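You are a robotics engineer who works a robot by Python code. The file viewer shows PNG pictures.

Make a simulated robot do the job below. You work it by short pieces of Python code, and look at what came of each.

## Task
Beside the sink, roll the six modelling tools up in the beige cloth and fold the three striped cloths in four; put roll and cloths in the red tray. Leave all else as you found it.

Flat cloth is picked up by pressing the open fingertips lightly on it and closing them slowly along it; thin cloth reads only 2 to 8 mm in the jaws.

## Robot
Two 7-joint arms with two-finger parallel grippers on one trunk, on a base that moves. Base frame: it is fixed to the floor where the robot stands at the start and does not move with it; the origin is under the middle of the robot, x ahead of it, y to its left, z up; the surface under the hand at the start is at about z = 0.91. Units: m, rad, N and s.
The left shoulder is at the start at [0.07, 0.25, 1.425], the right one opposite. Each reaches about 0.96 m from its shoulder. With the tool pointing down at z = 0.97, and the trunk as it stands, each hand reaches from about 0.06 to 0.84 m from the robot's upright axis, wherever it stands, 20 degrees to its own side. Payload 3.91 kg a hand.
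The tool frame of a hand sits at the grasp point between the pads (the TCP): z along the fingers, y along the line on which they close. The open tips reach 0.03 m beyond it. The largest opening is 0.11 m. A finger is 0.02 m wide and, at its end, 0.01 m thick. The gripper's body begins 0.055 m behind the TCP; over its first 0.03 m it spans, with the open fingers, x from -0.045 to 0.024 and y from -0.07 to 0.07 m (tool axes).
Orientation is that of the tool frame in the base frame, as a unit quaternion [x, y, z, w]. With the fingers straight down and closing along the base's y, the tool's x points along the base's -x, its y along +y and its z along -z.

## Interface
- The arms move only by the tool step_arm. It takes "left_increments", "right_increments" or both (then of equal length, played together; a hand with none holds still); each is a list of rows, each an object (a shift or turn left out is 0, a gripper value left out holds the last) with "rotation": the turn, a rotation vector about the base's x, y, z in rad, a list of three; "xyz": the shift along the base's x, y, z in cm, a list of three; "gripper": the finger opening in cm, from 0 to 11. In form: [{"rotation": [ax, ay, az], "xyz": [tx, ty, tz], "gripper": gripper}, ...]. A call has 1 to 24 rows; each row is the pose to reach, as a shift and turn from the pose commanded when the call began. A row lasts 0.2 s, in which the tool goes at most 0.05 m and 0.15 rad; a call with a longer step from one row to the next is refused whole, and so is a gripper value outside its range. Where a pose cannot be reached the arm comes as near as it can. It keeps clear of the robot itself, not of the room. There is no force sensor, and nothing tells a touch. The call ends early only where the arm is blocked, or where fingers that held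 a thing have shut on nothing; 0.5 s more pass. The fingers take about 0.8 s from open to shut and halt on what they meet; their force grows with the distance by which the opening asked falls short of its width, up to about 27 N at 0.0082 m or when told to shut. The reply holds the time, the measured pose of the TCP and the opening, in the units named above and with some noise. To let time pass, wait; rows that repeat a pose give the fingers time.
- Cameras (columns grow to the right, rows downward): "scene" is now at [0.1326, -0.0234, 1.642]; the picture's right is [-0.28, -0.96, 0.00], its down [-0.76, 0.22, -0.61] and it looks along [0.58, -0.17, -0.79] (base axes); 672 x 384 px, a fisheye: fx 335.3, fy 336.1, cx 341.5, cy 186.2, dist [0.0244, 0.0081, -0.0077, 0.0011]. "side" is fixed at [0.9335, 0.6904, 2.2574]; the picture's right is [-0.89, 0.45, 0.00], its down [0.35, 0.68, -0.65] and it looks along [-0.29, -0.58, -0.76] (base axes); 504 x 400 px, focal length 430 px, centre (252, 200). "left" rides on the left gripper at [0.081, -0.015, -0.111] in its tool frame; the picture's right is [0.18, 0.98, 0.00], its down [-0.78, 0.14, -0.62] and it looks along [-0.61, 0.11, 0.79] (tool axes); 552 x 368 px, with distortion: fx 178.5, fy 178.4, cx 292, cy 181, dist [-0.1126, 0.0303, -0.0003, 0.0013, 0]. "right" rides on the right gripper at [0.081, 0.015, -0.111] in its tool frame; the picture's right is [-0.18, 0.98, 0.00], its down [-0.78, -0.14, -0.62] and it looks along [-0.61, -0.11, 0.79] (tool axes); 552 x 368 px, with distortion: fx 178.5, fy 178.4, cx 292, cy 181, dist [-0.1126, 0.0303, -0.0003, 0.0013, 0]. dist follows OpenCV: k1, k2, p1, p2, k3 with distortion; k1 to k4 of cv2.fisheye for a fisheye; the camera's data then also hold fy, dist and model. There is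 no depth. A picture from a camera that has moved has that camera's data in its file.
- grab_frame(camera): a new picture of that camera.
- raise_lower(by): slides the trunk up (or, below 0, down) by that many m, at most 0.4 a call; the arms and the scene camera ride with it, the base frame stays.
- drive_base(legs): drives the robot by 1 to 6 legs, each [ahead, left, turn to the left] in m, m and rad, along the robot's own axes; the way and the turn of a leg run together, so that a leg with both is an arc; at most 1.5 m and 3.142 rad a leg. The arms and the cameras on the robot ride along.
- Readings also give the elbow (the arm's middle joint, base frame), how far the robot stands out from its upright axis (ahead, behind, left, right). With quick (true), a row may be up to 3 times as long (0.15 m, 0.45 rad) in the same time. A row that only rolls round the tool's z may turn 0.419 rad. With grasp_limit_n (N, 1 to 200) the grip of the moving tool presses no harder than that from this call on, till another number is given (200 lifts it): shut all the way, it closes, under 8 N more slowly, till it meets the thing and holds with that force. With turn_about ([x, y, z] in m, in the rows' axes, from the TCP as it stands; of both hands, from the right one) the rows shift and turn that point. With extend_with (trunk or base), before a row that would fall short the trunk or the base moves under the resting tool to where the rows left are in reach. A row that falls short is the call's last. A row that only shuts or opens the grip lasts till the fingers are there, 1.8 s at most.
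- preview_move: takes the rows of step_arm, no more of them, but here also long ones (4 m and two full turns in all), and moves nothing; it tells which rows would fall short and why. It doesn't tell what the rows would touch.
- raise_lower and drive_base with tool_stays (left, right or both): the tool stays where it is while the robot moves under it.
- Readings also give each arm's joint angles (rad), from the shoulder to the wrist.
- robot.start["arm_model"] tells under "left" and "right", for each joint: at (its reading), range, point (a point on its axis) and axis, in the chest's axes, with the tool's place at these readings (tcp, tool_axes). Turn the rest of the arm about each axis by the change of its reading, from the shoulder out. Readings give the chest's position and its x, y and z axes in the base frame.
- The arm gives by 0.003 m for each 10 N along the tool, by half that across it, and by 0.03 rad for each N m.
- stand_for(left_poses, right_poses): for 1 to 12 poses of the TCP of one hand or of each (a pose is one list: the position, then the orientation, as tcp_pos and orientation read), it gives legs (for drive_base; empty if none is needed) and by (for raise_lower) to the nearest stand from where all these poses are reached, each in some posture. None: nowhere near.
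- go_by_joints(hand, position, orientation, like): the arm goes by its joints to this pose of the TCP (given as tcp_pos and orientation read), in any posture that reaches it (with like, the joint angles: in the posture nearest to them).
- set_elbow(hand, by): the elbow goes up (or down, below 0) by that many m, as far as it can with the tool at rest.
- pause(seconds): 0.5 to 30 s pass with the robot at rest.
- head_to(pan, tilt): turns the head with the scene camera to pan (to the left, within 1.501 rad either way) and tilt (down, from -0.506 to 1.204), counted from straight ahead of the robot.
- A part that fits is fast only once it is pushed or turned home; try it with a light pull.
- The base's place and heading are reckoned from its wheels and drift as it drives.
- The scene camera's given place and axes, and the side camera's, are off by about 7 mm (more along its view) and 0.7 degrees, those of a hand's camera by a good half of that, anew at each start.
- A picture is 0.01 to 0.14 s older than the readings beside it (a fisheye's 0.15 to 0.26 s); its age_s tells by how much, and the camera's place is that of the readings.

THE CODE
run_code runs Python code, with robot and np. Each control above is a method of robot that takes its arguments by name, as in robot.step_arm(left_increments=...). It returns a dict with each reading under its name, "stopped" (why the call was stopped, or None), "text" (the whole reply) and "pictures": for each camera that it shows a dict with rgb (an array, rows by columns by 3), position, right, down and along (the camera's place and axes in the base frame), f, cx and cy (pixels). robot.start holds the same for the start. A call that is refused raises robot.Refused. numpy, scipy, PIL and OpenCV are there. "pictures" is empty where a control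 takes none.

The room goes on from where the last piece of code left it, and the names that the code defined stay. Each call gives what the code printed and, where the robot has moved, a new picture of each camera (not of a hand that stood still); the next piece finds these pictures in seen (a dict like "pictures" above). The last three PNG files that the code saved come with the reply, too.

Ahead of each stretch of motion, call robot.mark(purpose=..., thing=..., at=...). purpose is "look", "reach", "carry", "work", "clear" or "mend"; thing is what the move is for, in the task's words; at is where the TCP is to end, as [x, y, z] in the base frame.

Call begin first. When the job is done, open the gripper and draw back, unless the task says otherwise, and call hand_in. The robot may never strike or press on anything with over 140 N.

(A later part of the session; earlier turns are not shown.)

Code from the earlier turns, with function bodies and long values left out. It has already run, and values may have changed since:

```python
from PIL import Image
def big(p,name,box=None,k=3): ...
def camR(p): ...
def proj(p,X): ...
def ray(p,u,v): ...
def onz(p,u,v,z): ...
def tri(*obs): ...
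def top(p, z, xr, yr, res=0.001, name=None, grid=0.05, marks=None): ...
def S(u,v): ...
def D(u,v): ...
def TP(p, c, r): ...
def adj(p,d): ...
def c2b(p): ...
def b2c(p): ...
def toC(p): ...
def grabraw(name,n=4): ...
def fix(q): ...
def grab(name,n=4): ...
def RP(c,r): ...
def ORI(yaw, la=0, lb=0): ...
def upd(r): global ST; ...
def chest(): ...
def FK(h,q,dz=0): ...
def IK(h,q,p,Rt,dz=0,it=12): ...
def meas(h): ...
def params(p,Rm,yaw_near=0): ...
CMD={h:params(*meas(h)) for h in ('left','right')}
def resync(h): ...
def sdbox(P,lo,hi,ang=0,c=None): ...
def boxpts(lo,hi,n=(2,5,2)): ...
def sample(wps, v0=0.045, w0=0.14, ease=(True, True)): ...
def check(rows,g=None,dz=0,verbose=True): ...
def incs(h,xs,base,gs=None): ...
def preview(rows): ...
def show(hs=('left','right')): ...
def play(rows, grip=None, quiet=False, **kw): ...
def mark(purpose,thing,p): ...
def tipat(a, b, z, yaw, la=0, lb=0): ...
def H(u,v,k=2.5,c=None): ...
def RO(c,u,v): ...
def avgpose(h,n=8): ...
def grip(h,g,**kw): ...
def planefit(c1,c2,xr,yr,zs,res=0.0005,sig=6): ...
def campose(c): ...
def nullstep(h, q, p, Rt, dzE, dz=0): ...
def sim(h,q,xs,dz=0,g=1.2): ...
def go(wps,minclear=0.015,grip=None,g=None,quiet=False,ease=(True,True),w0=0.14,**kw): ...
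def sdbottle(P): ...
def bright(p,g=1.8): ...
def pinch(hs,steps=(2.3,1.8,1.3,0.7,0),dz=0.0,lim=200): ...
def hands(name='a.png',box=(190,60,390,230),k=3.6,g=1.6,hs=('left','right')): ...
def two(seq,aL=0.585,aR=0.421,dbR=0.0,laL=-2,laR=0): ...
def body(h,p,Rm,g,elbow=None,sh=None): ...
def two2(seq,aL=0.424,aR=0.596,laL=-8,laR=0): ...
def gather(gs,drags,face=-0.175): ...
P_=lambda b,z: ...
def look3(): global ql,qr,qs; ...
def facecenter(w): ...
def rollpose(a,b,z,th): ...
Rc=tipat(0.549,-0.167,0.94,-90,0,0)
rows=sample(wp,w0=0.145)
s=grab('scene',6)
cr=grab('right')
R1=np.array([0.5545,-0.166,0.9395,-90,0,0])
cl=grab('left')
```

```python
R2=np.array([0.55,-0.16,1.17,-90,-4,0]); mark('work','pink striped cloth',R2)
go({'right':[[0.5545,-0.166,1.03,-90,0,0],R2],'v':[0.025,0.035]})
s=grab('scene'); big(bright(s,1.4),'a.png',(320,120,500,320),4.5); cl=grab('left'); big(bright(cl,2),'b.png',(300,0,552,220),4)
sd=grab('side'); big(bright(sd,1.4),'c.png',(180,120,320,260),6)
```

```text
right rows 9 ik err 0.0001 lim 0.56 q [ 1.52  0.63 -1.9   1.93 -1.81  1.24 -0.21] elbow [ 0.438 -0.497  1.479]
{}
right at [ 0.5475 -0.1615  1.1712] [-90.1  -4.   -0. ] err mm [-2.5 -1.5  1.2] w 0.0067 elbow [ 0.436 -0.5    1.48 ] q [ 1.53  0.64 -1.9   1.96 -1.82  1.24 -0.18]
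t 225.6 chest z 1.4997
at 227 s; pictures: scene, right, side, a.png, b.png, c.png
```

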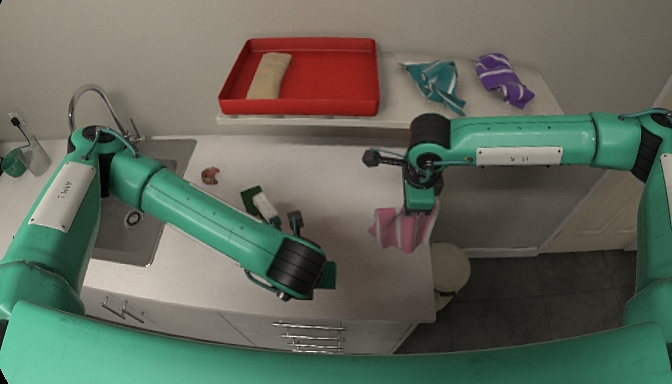

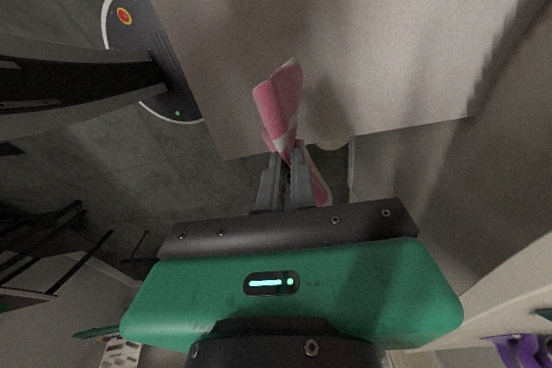

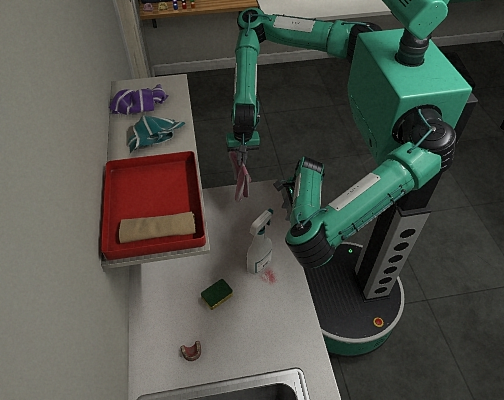

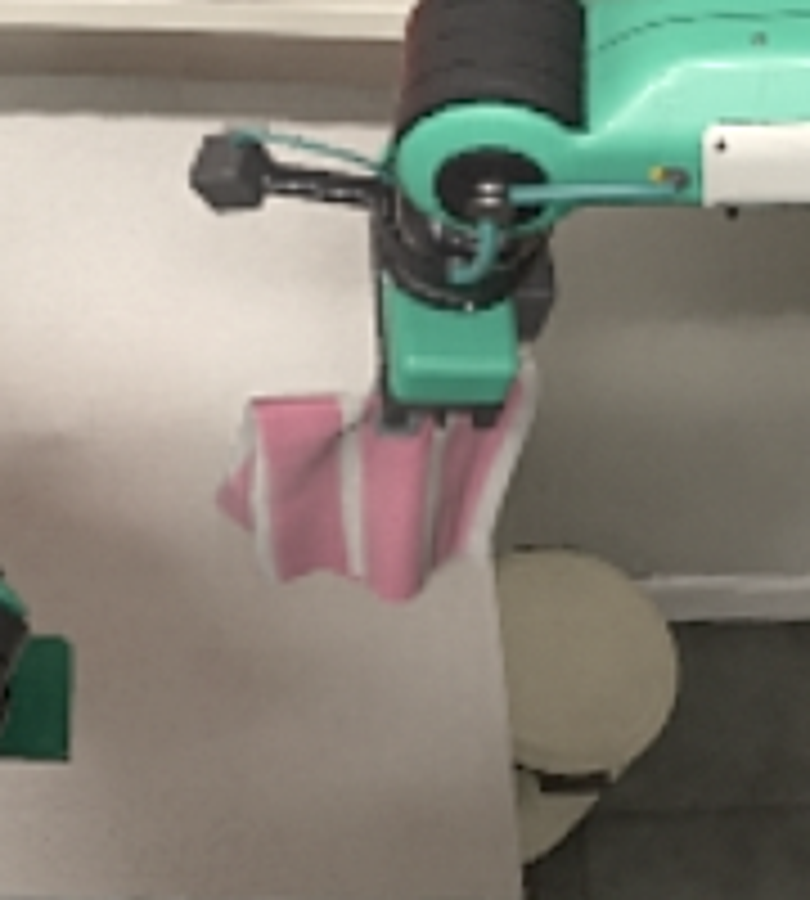

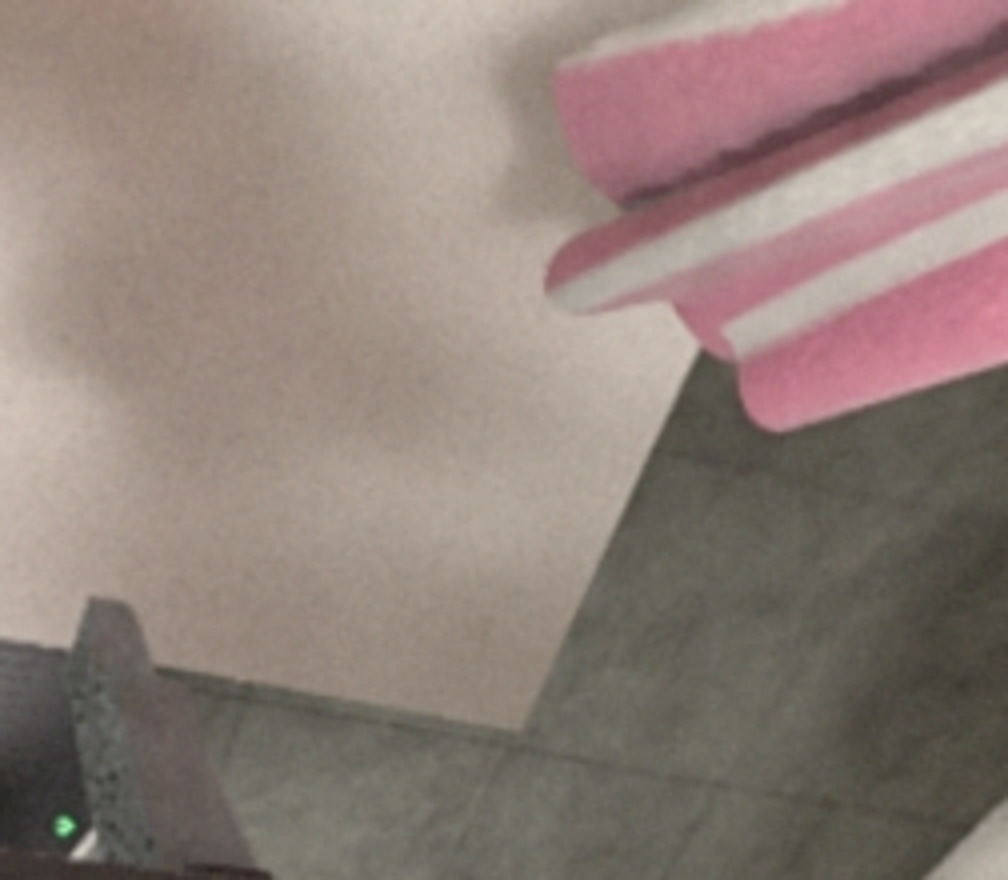

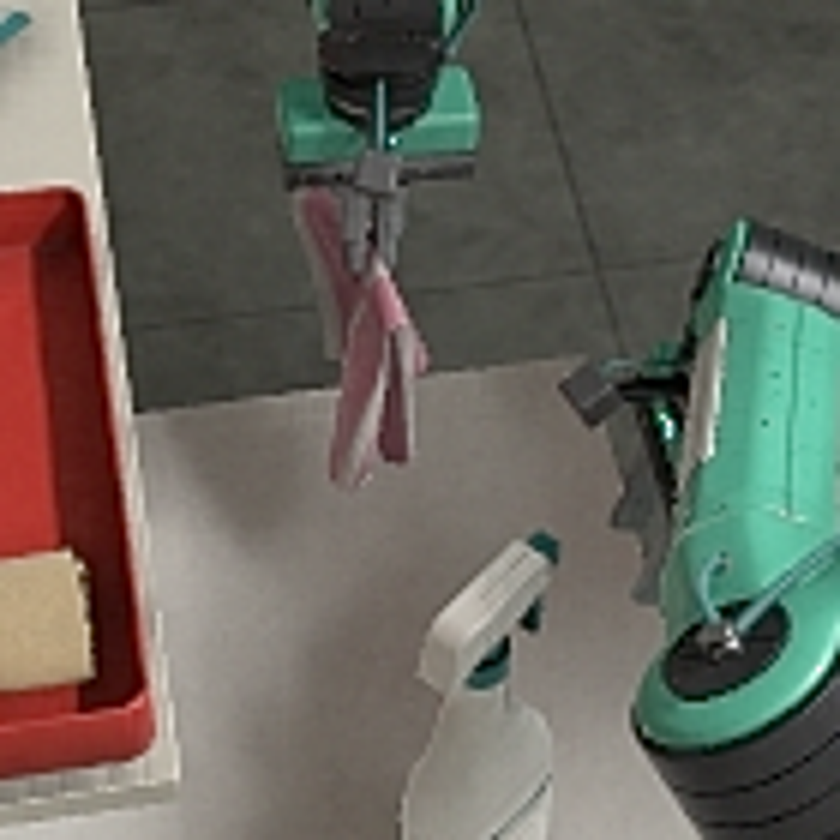

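```python
bT=0.017
car=[tipat(0.56,-0.14,1.30,-90,-10,0),tipat(0.62,-0.09,1.43,-90,-20,0),tipat(0.75,-0.02,1.465,-90,-28,0),tipat(0.87,bT-0.004,1.44,-90,-34,0),tipat(0.905,bT,1.40,-90,-35,0)]
lay=[tipat(0.895,bT,1.372,-90,-34,0),tipat(0.868,bT,1.345,-90,-32,0),tipat(0.83,bT,1.307,-90,-27,0),tipat(0.80,bT,1.277,-90,-22,0),tipat(0.79,bT,1.268,-90,-20,0)]
rows=sample({'right':car+lay,'v':[0.042]*4+[0.03]+[0.02]*5}); res=check(rows); print(len(rows['k']))
rows1=sample({'right':car,'v':[0.042]*4+[0.03]}); preview(rows1)
```

```text
right rows 26 ik err 0.0001 lim 0.31 q [ 1.63  0.07 -1.75  1.09 -1.74  1.26 -0.49] elbow [ 0.503 -0.284  1.52 ]
{('right', 'shelf'): (0.012, 'tip', 25), ('right', 'tray'): (0.007, 'tip', 25)}
26
every row is in reach
at 227 s; pictures: scene, side
```

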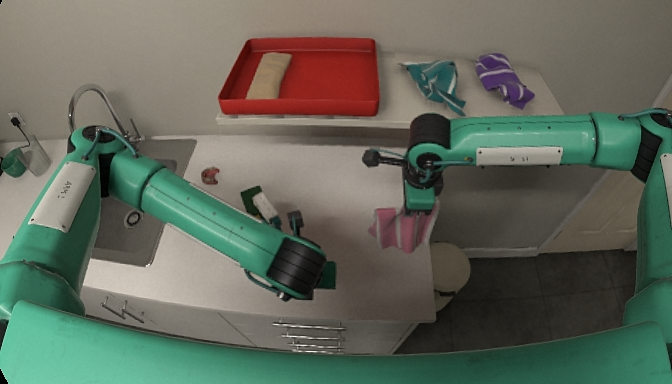

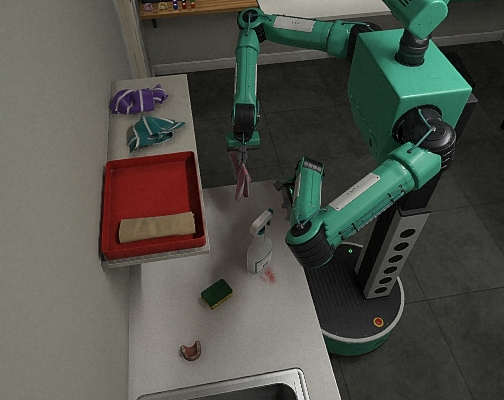

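```python
mark('carry','pink striped cloth',car[-1]); play(rows1)
s=grab('scene',2); big(bright(s,1.4),'a.png',(210,0,450,140),5); cr=grab('right',2); big(bright(cr,1.6),'b.png',None,2)
sd=grab('side',2); big(bright(sd,1.4),'c.png',(90,90,240,260),6)
```

```text
right at [0.886  0.0154 1.4255] [-90.3 -35.    0.2] err mm [-1.8 -1.6  0.9] w 0.0058 elbow [ 0.494 -0.232  1.568] q [ 1.75 -0.06 -1.71  0.72 -1.8   1.18 -0.7 ]
t 231.3 chest z 1.4998
at 232 s; pictures: scene, right, side, a.png, b.png, c.png
```

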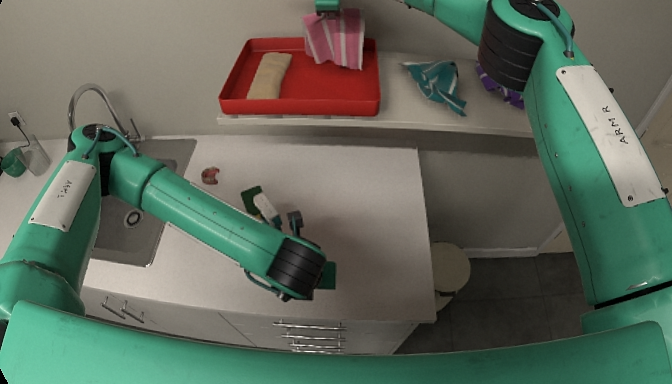

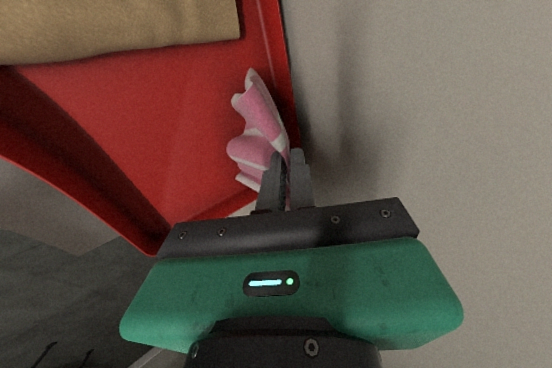

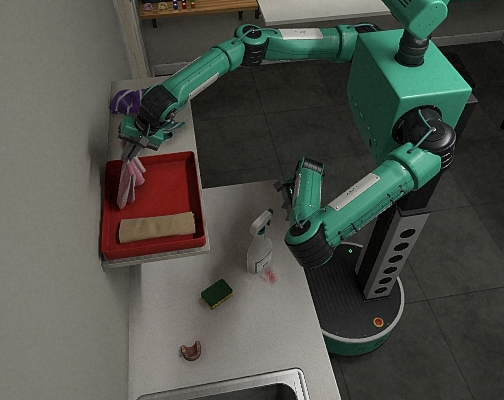

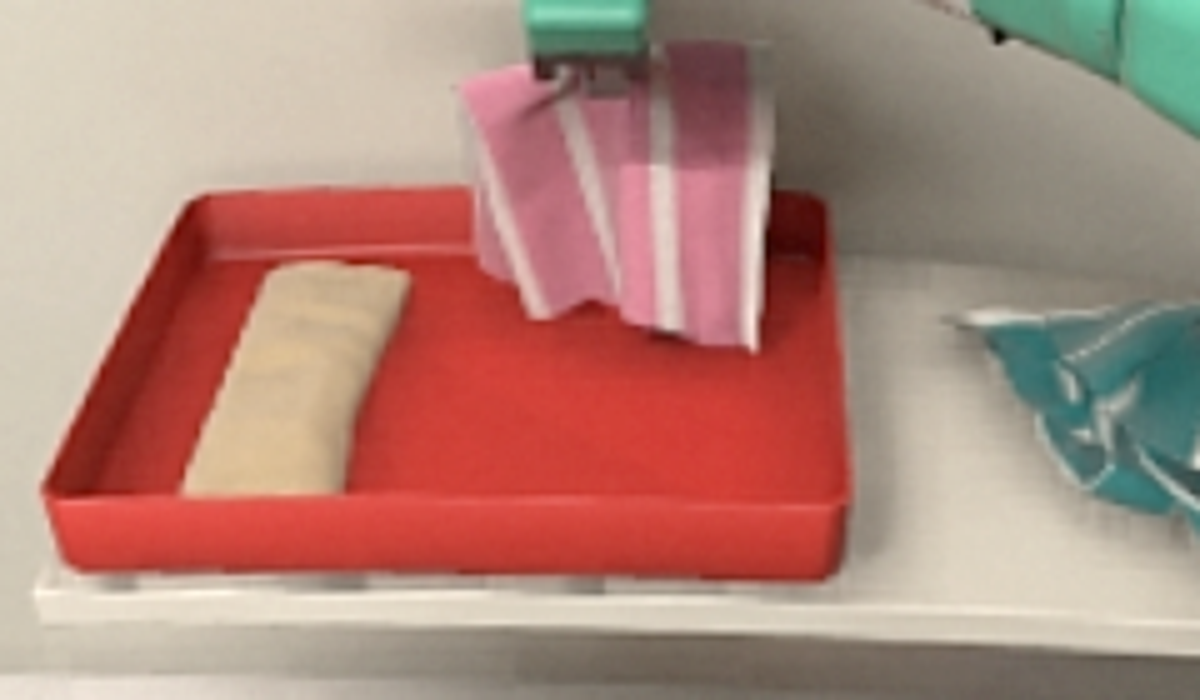

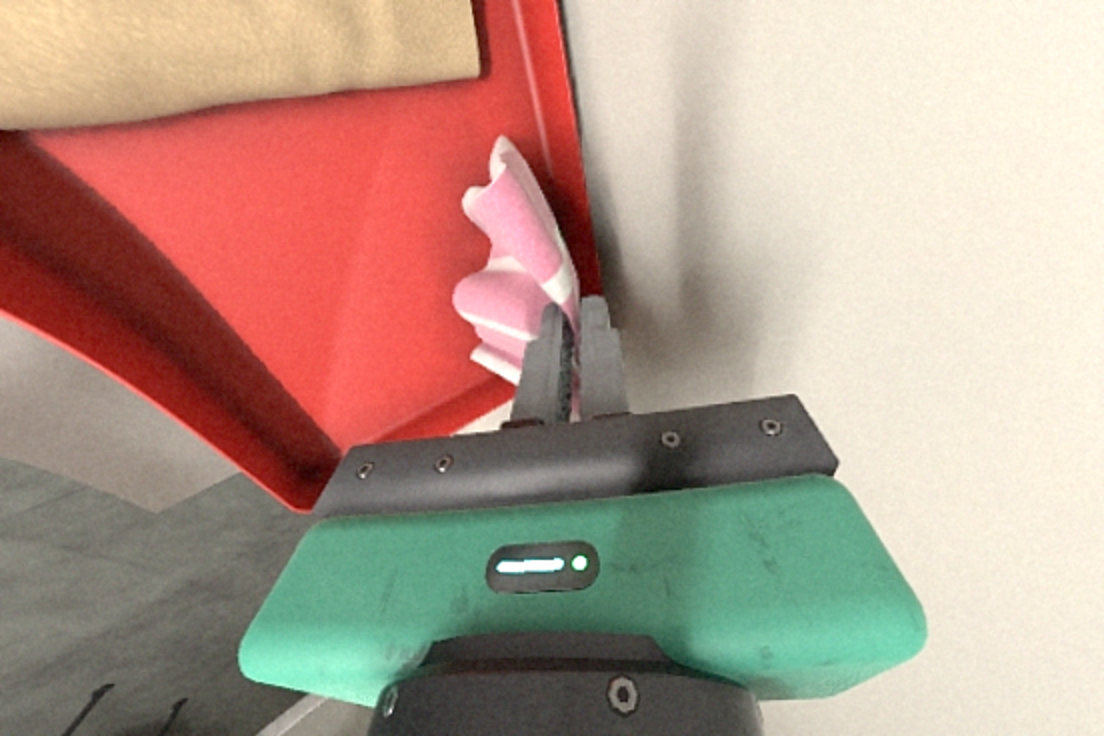

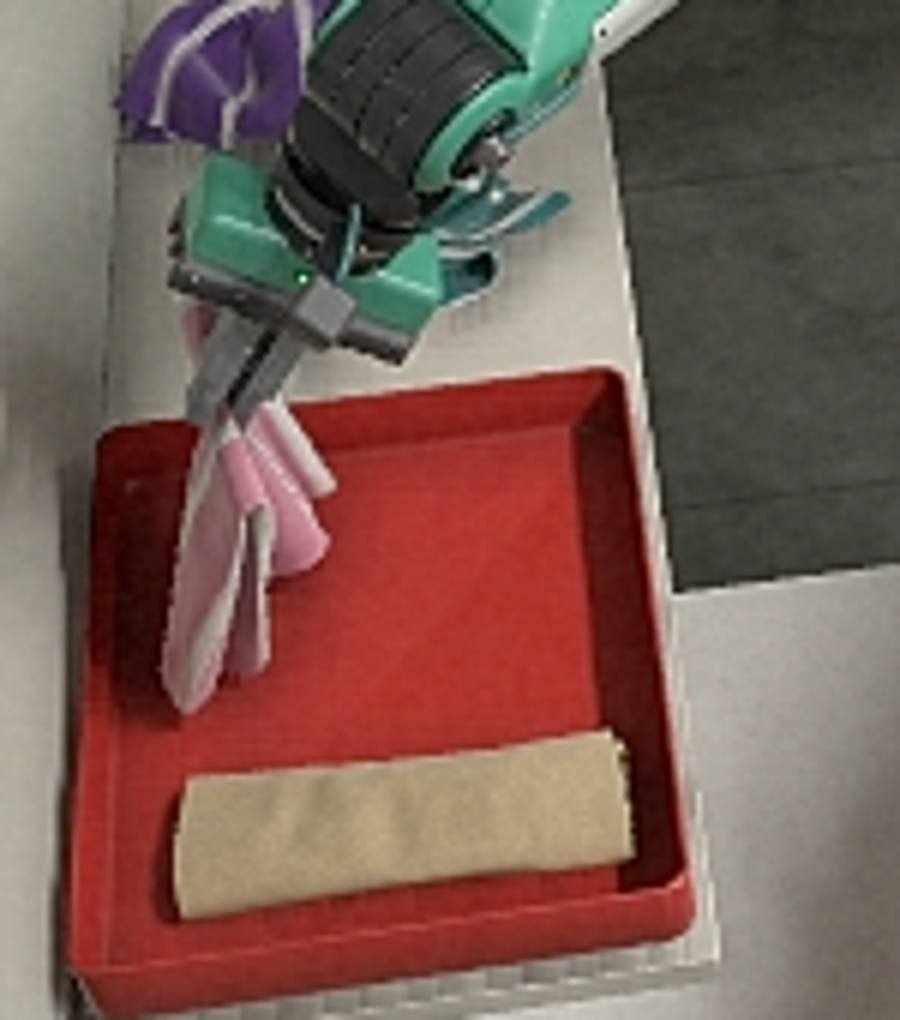

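```python
bT=0.018
lay=[tipat(0.888,bT,1.379,-90,-35,0),tipat(0.853,bT,1.359,-90,-34,0),tipat(0.818,bT,1.328,-90,-31,0),tipat(0.793,bT,1.292,-90,-26,0),tipat(0.782,bT,1.272,-90,-22,0)]
rows=sample({'right':lay,'v':[0.022]*5}); res=check(rows)
mark('carry','pink striped cloth',lay[-1]); play(rows)
s=grab('scene',2); big(bright(s,1.4),'a.png',(210,0,450,140),5); cr=grab('right',2); big(bright(cr,1.4),'b.png',None,2)
sd=grab('side',2); big(bright(sd,1.4),'c.png',(90,90,240,260),6)
```

```text
right rows 9 ik err 0.0001 lim 0.34 q [ 1.65  0.09 -1.77  1.16 -1.77  1.25 -0.43] elbow [ 0.503 -0.292  1.527]
{('right', 'shelf'): (0.015, 'tip', 8), ('right', 'tray'): (0.01, 'tip', 8)}
right at [0.7679 0.0163 1.301 ] [-90.  -22.2   0.3] err mm [-2.8 -1.7  1.2] w 0.0031 elbow [ 0.502 -0.299  1.53 ] q [ 1.66  0.1  -1.77  1.2  -1.79  1.26 -0.4 ]
t 234.0 chest z 1.4998
at 234 s; pictures: scene, right, side, a.png, b.png, c.png
```

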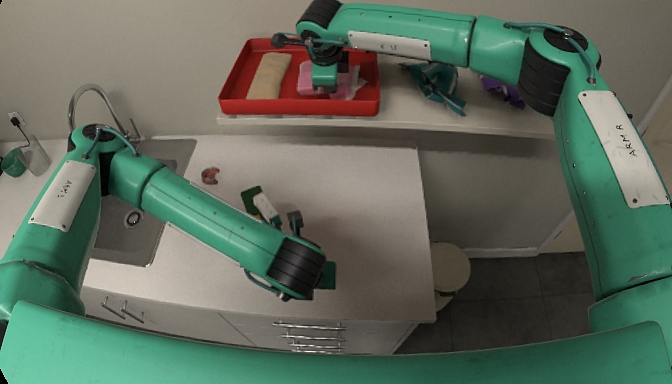

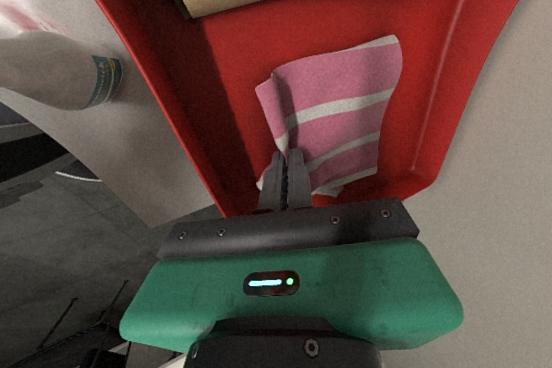

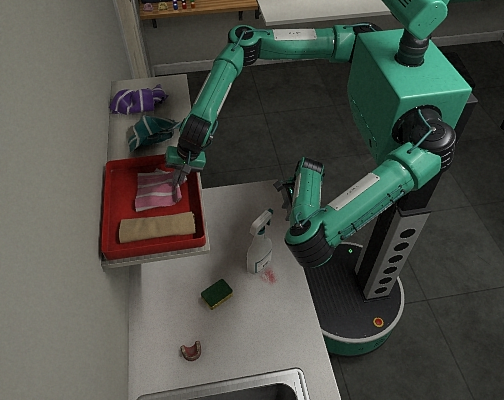

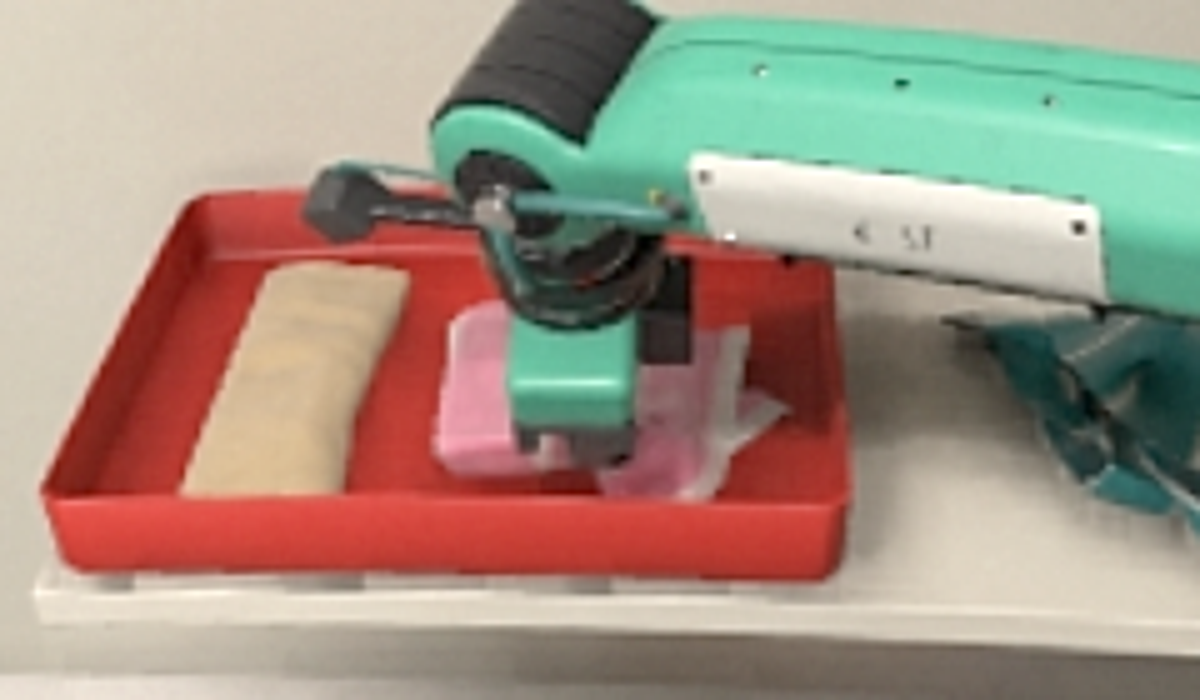

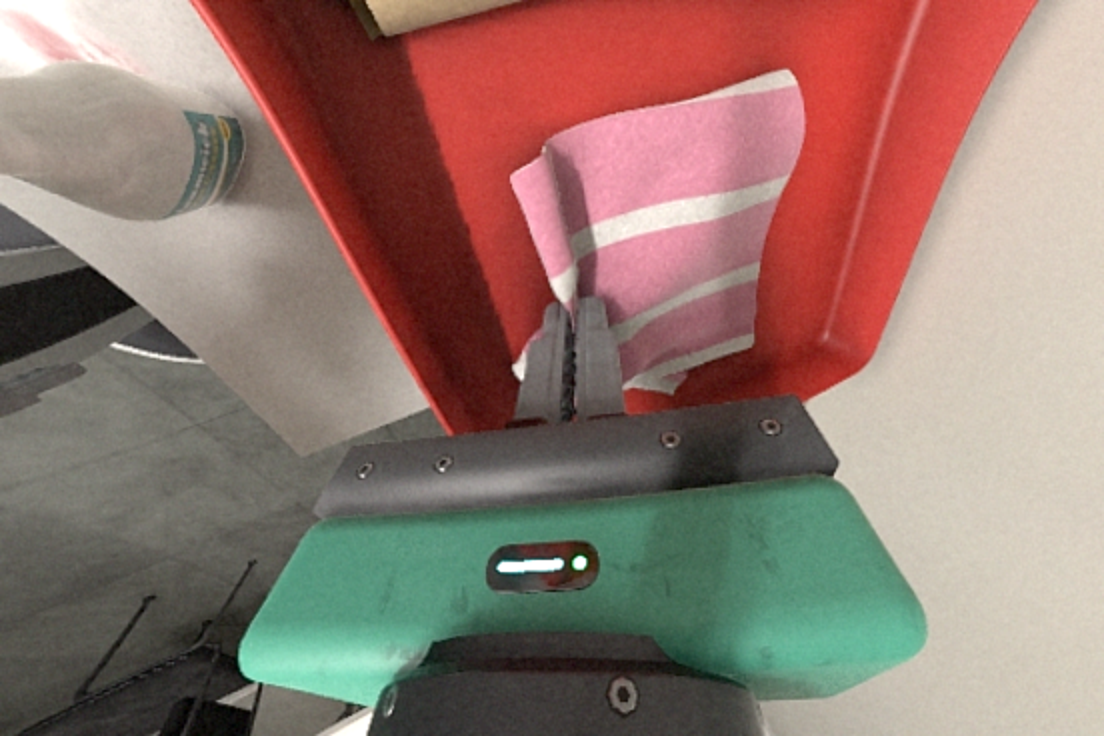

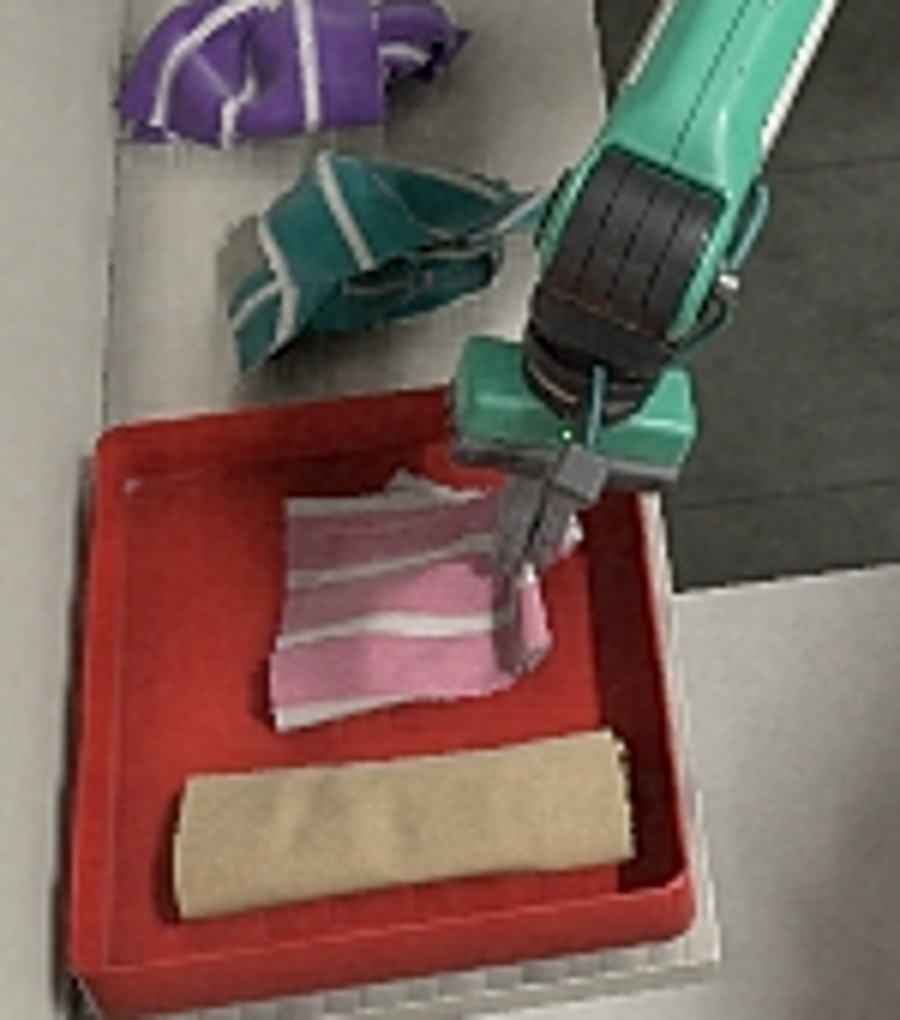

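```python
s=grab('scene',6); sd=grab('side',8); cr=grab('right',4)
ims=[top(bright(c,1.4),1.258,(0.70,0.98),(-0.11,0.14),0.0005,None,0.02) for c in (s,sd,cr)]
Image.fromarray(np.hstack(ims)).save('a.png'); big(bright(cr,1.5),'b.png',(230,20,430,220),5)
```

```text
at 234 s; pictures: a.png, b.png
```

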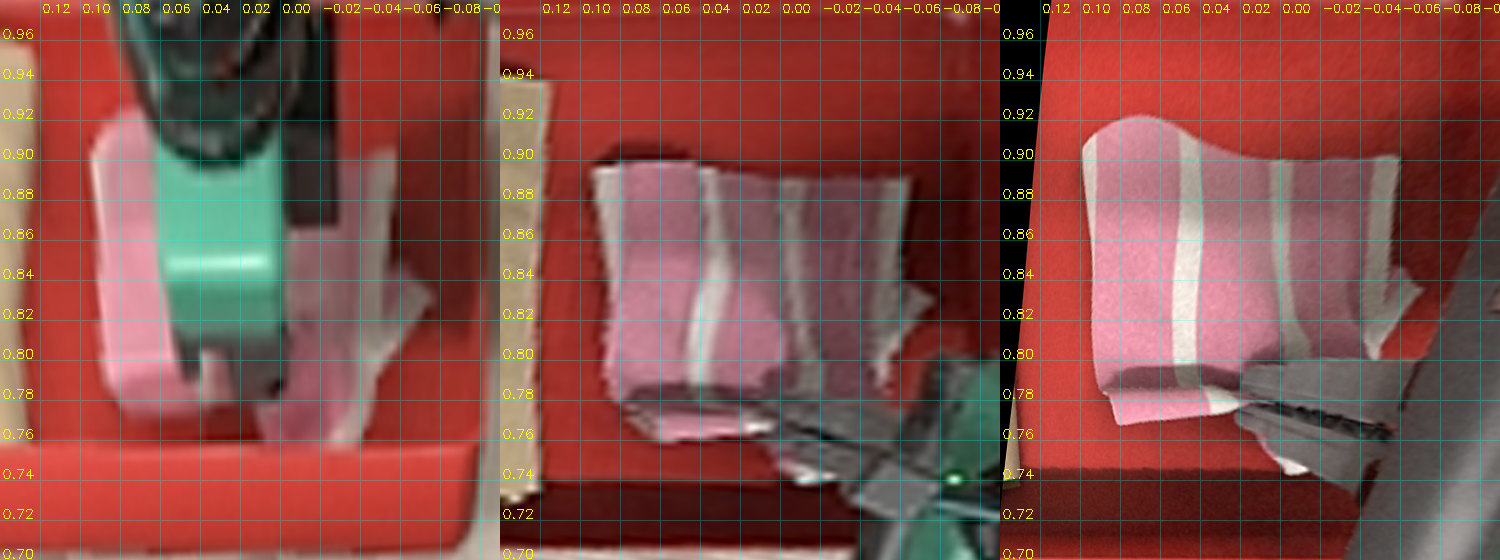

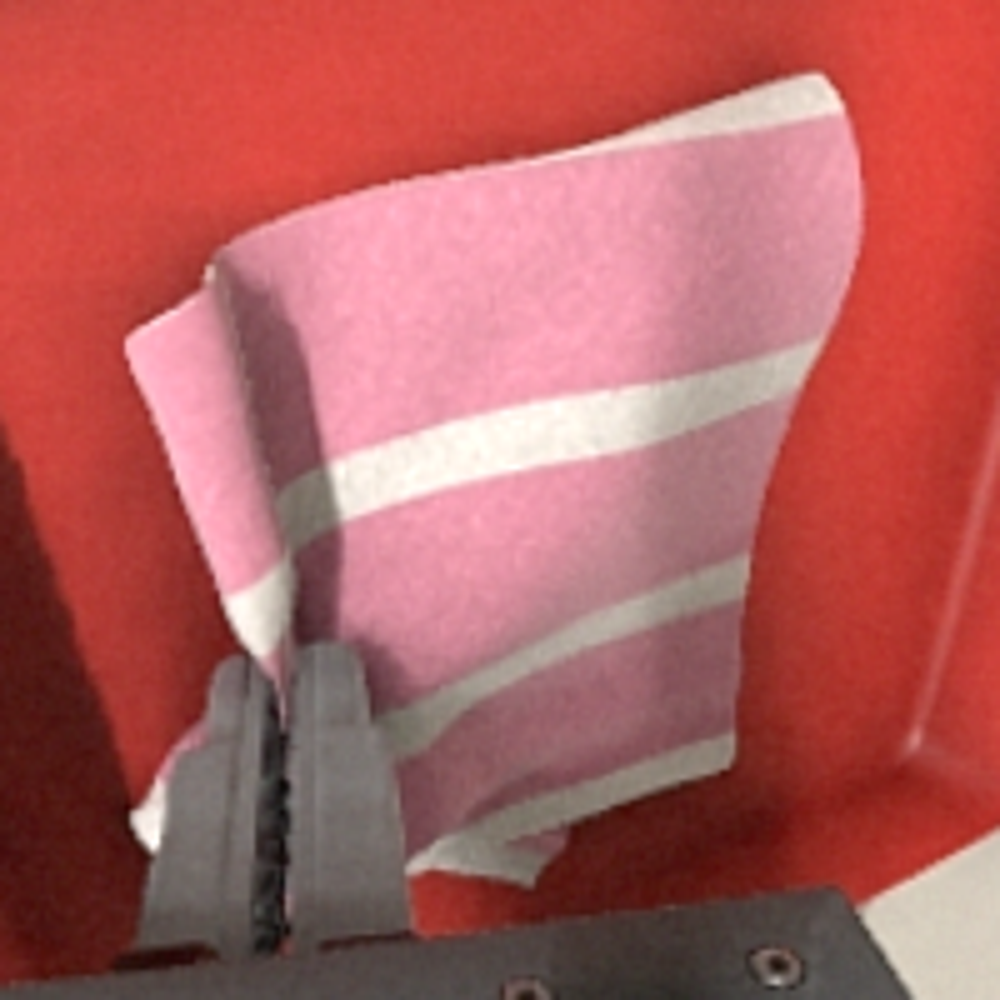

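```python
up=[tipat(0.80,bT,1.32,-90,-27,0),tipat(0.85,bT,1.385,-90,-35,0),tipat(0.91,bT,1.415,-90,-42,0),tipat(0.942,bT,1.405,-90,-45,0)]
rows=sample({'right':up,'v':[0.03]*4}); res=check(rows); r=preview(rows)
```

```text
right rows 9 ik err 0.0000 lim 0.29 q [ 1.71 -0.11 -1.74  0.61 -1.91  1.02 -0.68] elbow [ 0.495 -0.211  1.553]
{('right', 'shelf'): (0.03, 'tip', 0), ('right', 'tray'): (0.025, 'tip', 0), ('right', 'wall'): (0.031, 'tip', 8)}
every row is in reach
at 234 s; pictures: scene, side
```

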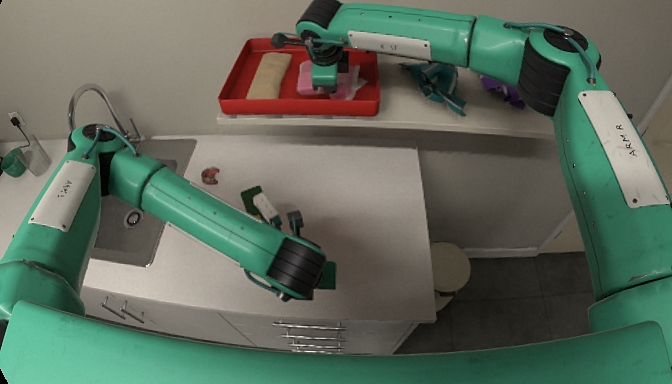

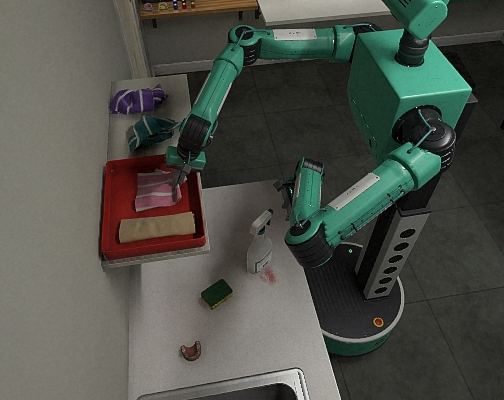

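```python
mark('mend','pink striped cloth',up[-1]); play(rows)
s=grab('scene',3); cr=grab('right',3); sd=grab('side',4)
big(bright(s,1.4),'a.png',(280,0,400,90),8); big(bright(cr,1.5),'b.png',(180,20,380,220),4.5); big(bright(sd,1.4),'c.png',(95,140,165,220),10)
```

```text
right at [0.9187 0.0167 1.4276] [-90.5 -45.1   0.2] err mm [-2.  -1.3  1.4] w 0.0031 elbow [ 0.495 -0.224  1.561] q [ 1.74 -0.09 -1.77  0.68 -1.92  1.03 -0.63]
t 236.4 chest z 1.4994
at 237 s; pictures: scene, right, side, a.png, b.png, c.png
```

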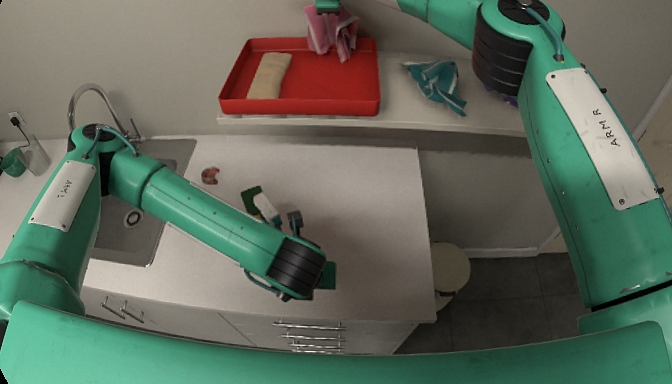

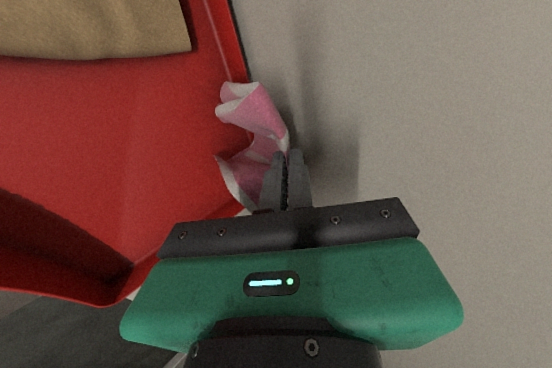

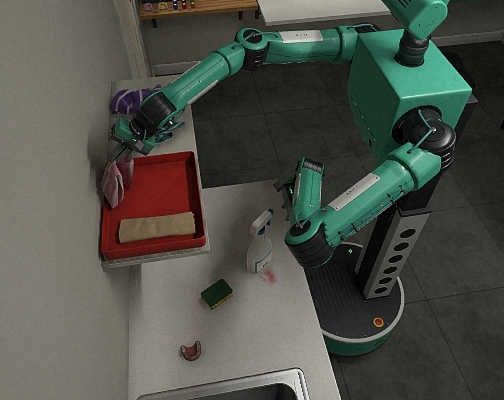

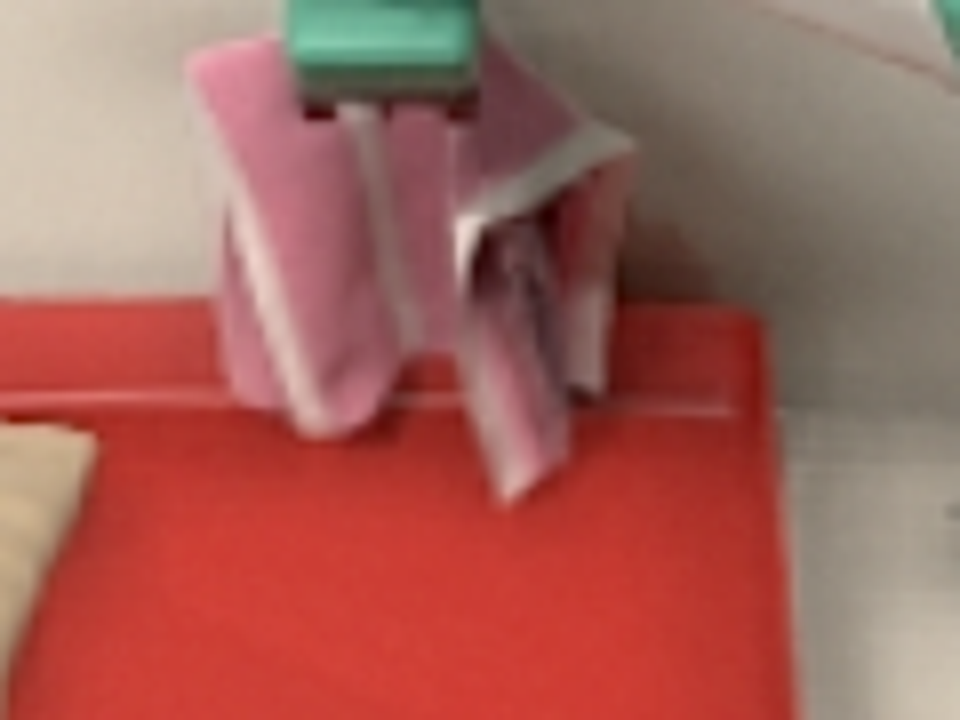

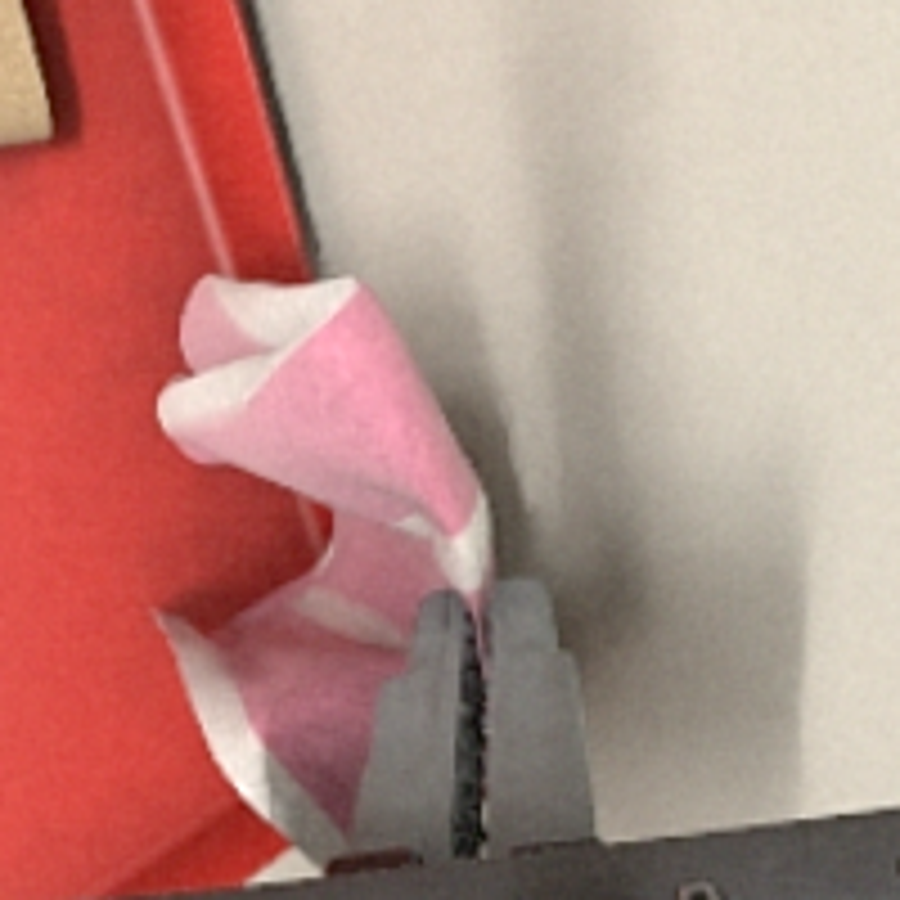

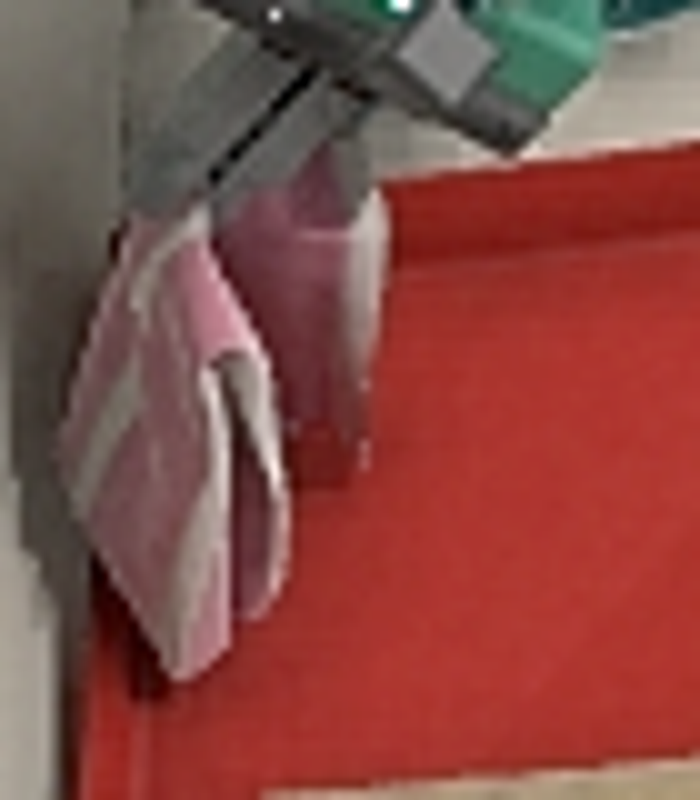

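```python
out=[tipat(0.88,bT,1.44,-90,-33,0),tipat(0.76,bT,1.465,-90,-17,0),tipat(0.675,bT,1.44,-90,-6,0),tipat(0.655,bT,1.37,-90,-2,0),tipat(0.665,bT,1.335,-90,0,0)]
rows=sample({'right':out,'v':[0.035]*5}); res=check(rows); r=preview(rows)
```

```text
right rows 12 ik err 0.0000 lim 0.31 q [ 1.7   0.15 -1.62  1.3  -1.44  1.58 -0.41] elbow [ 0.5   -0.314  1.55 ]
{('right', 'tray'): (0.047, 'tip', 11), ('right', 'wall'): (0.046, 'tip', 0)}
every row is in reach
at 237 s; pictures: scene, side
```

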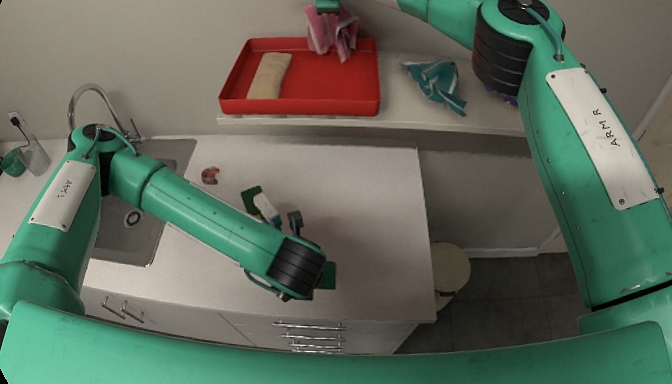

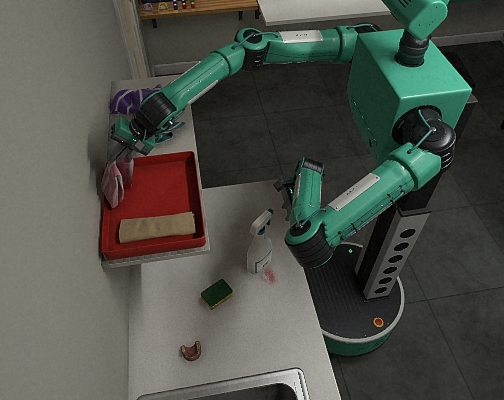

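```python
mark('mend','pink striped cloth',out[-1]); play(rows)
s=grab('scene',3); cr=grab('right',3); sd=grab('side',4)
big(bright(s,1.4),'a.png',(270,50,390,170),7); big(bright(cr,1.5),'b.png',(180,20,380,220),4.5); big(bright(sd,1.4),'c.png',(170,140,250,240),9)
```

```text
right at [0.6634 0.0168 1.3664] [-90.   -0.1   0.1] err mm [-1.6 -1.2  1.4] w 0.0031 elbow [ 0.498 -0.319  1.552] q [ 1.7   0.15 -1.61  1.33 -1.44  1.58 -0.39]
t 240.7 chest z 1.4994
at 242 s; pictures: scene, right, side, a.png, b.png, c.png
```

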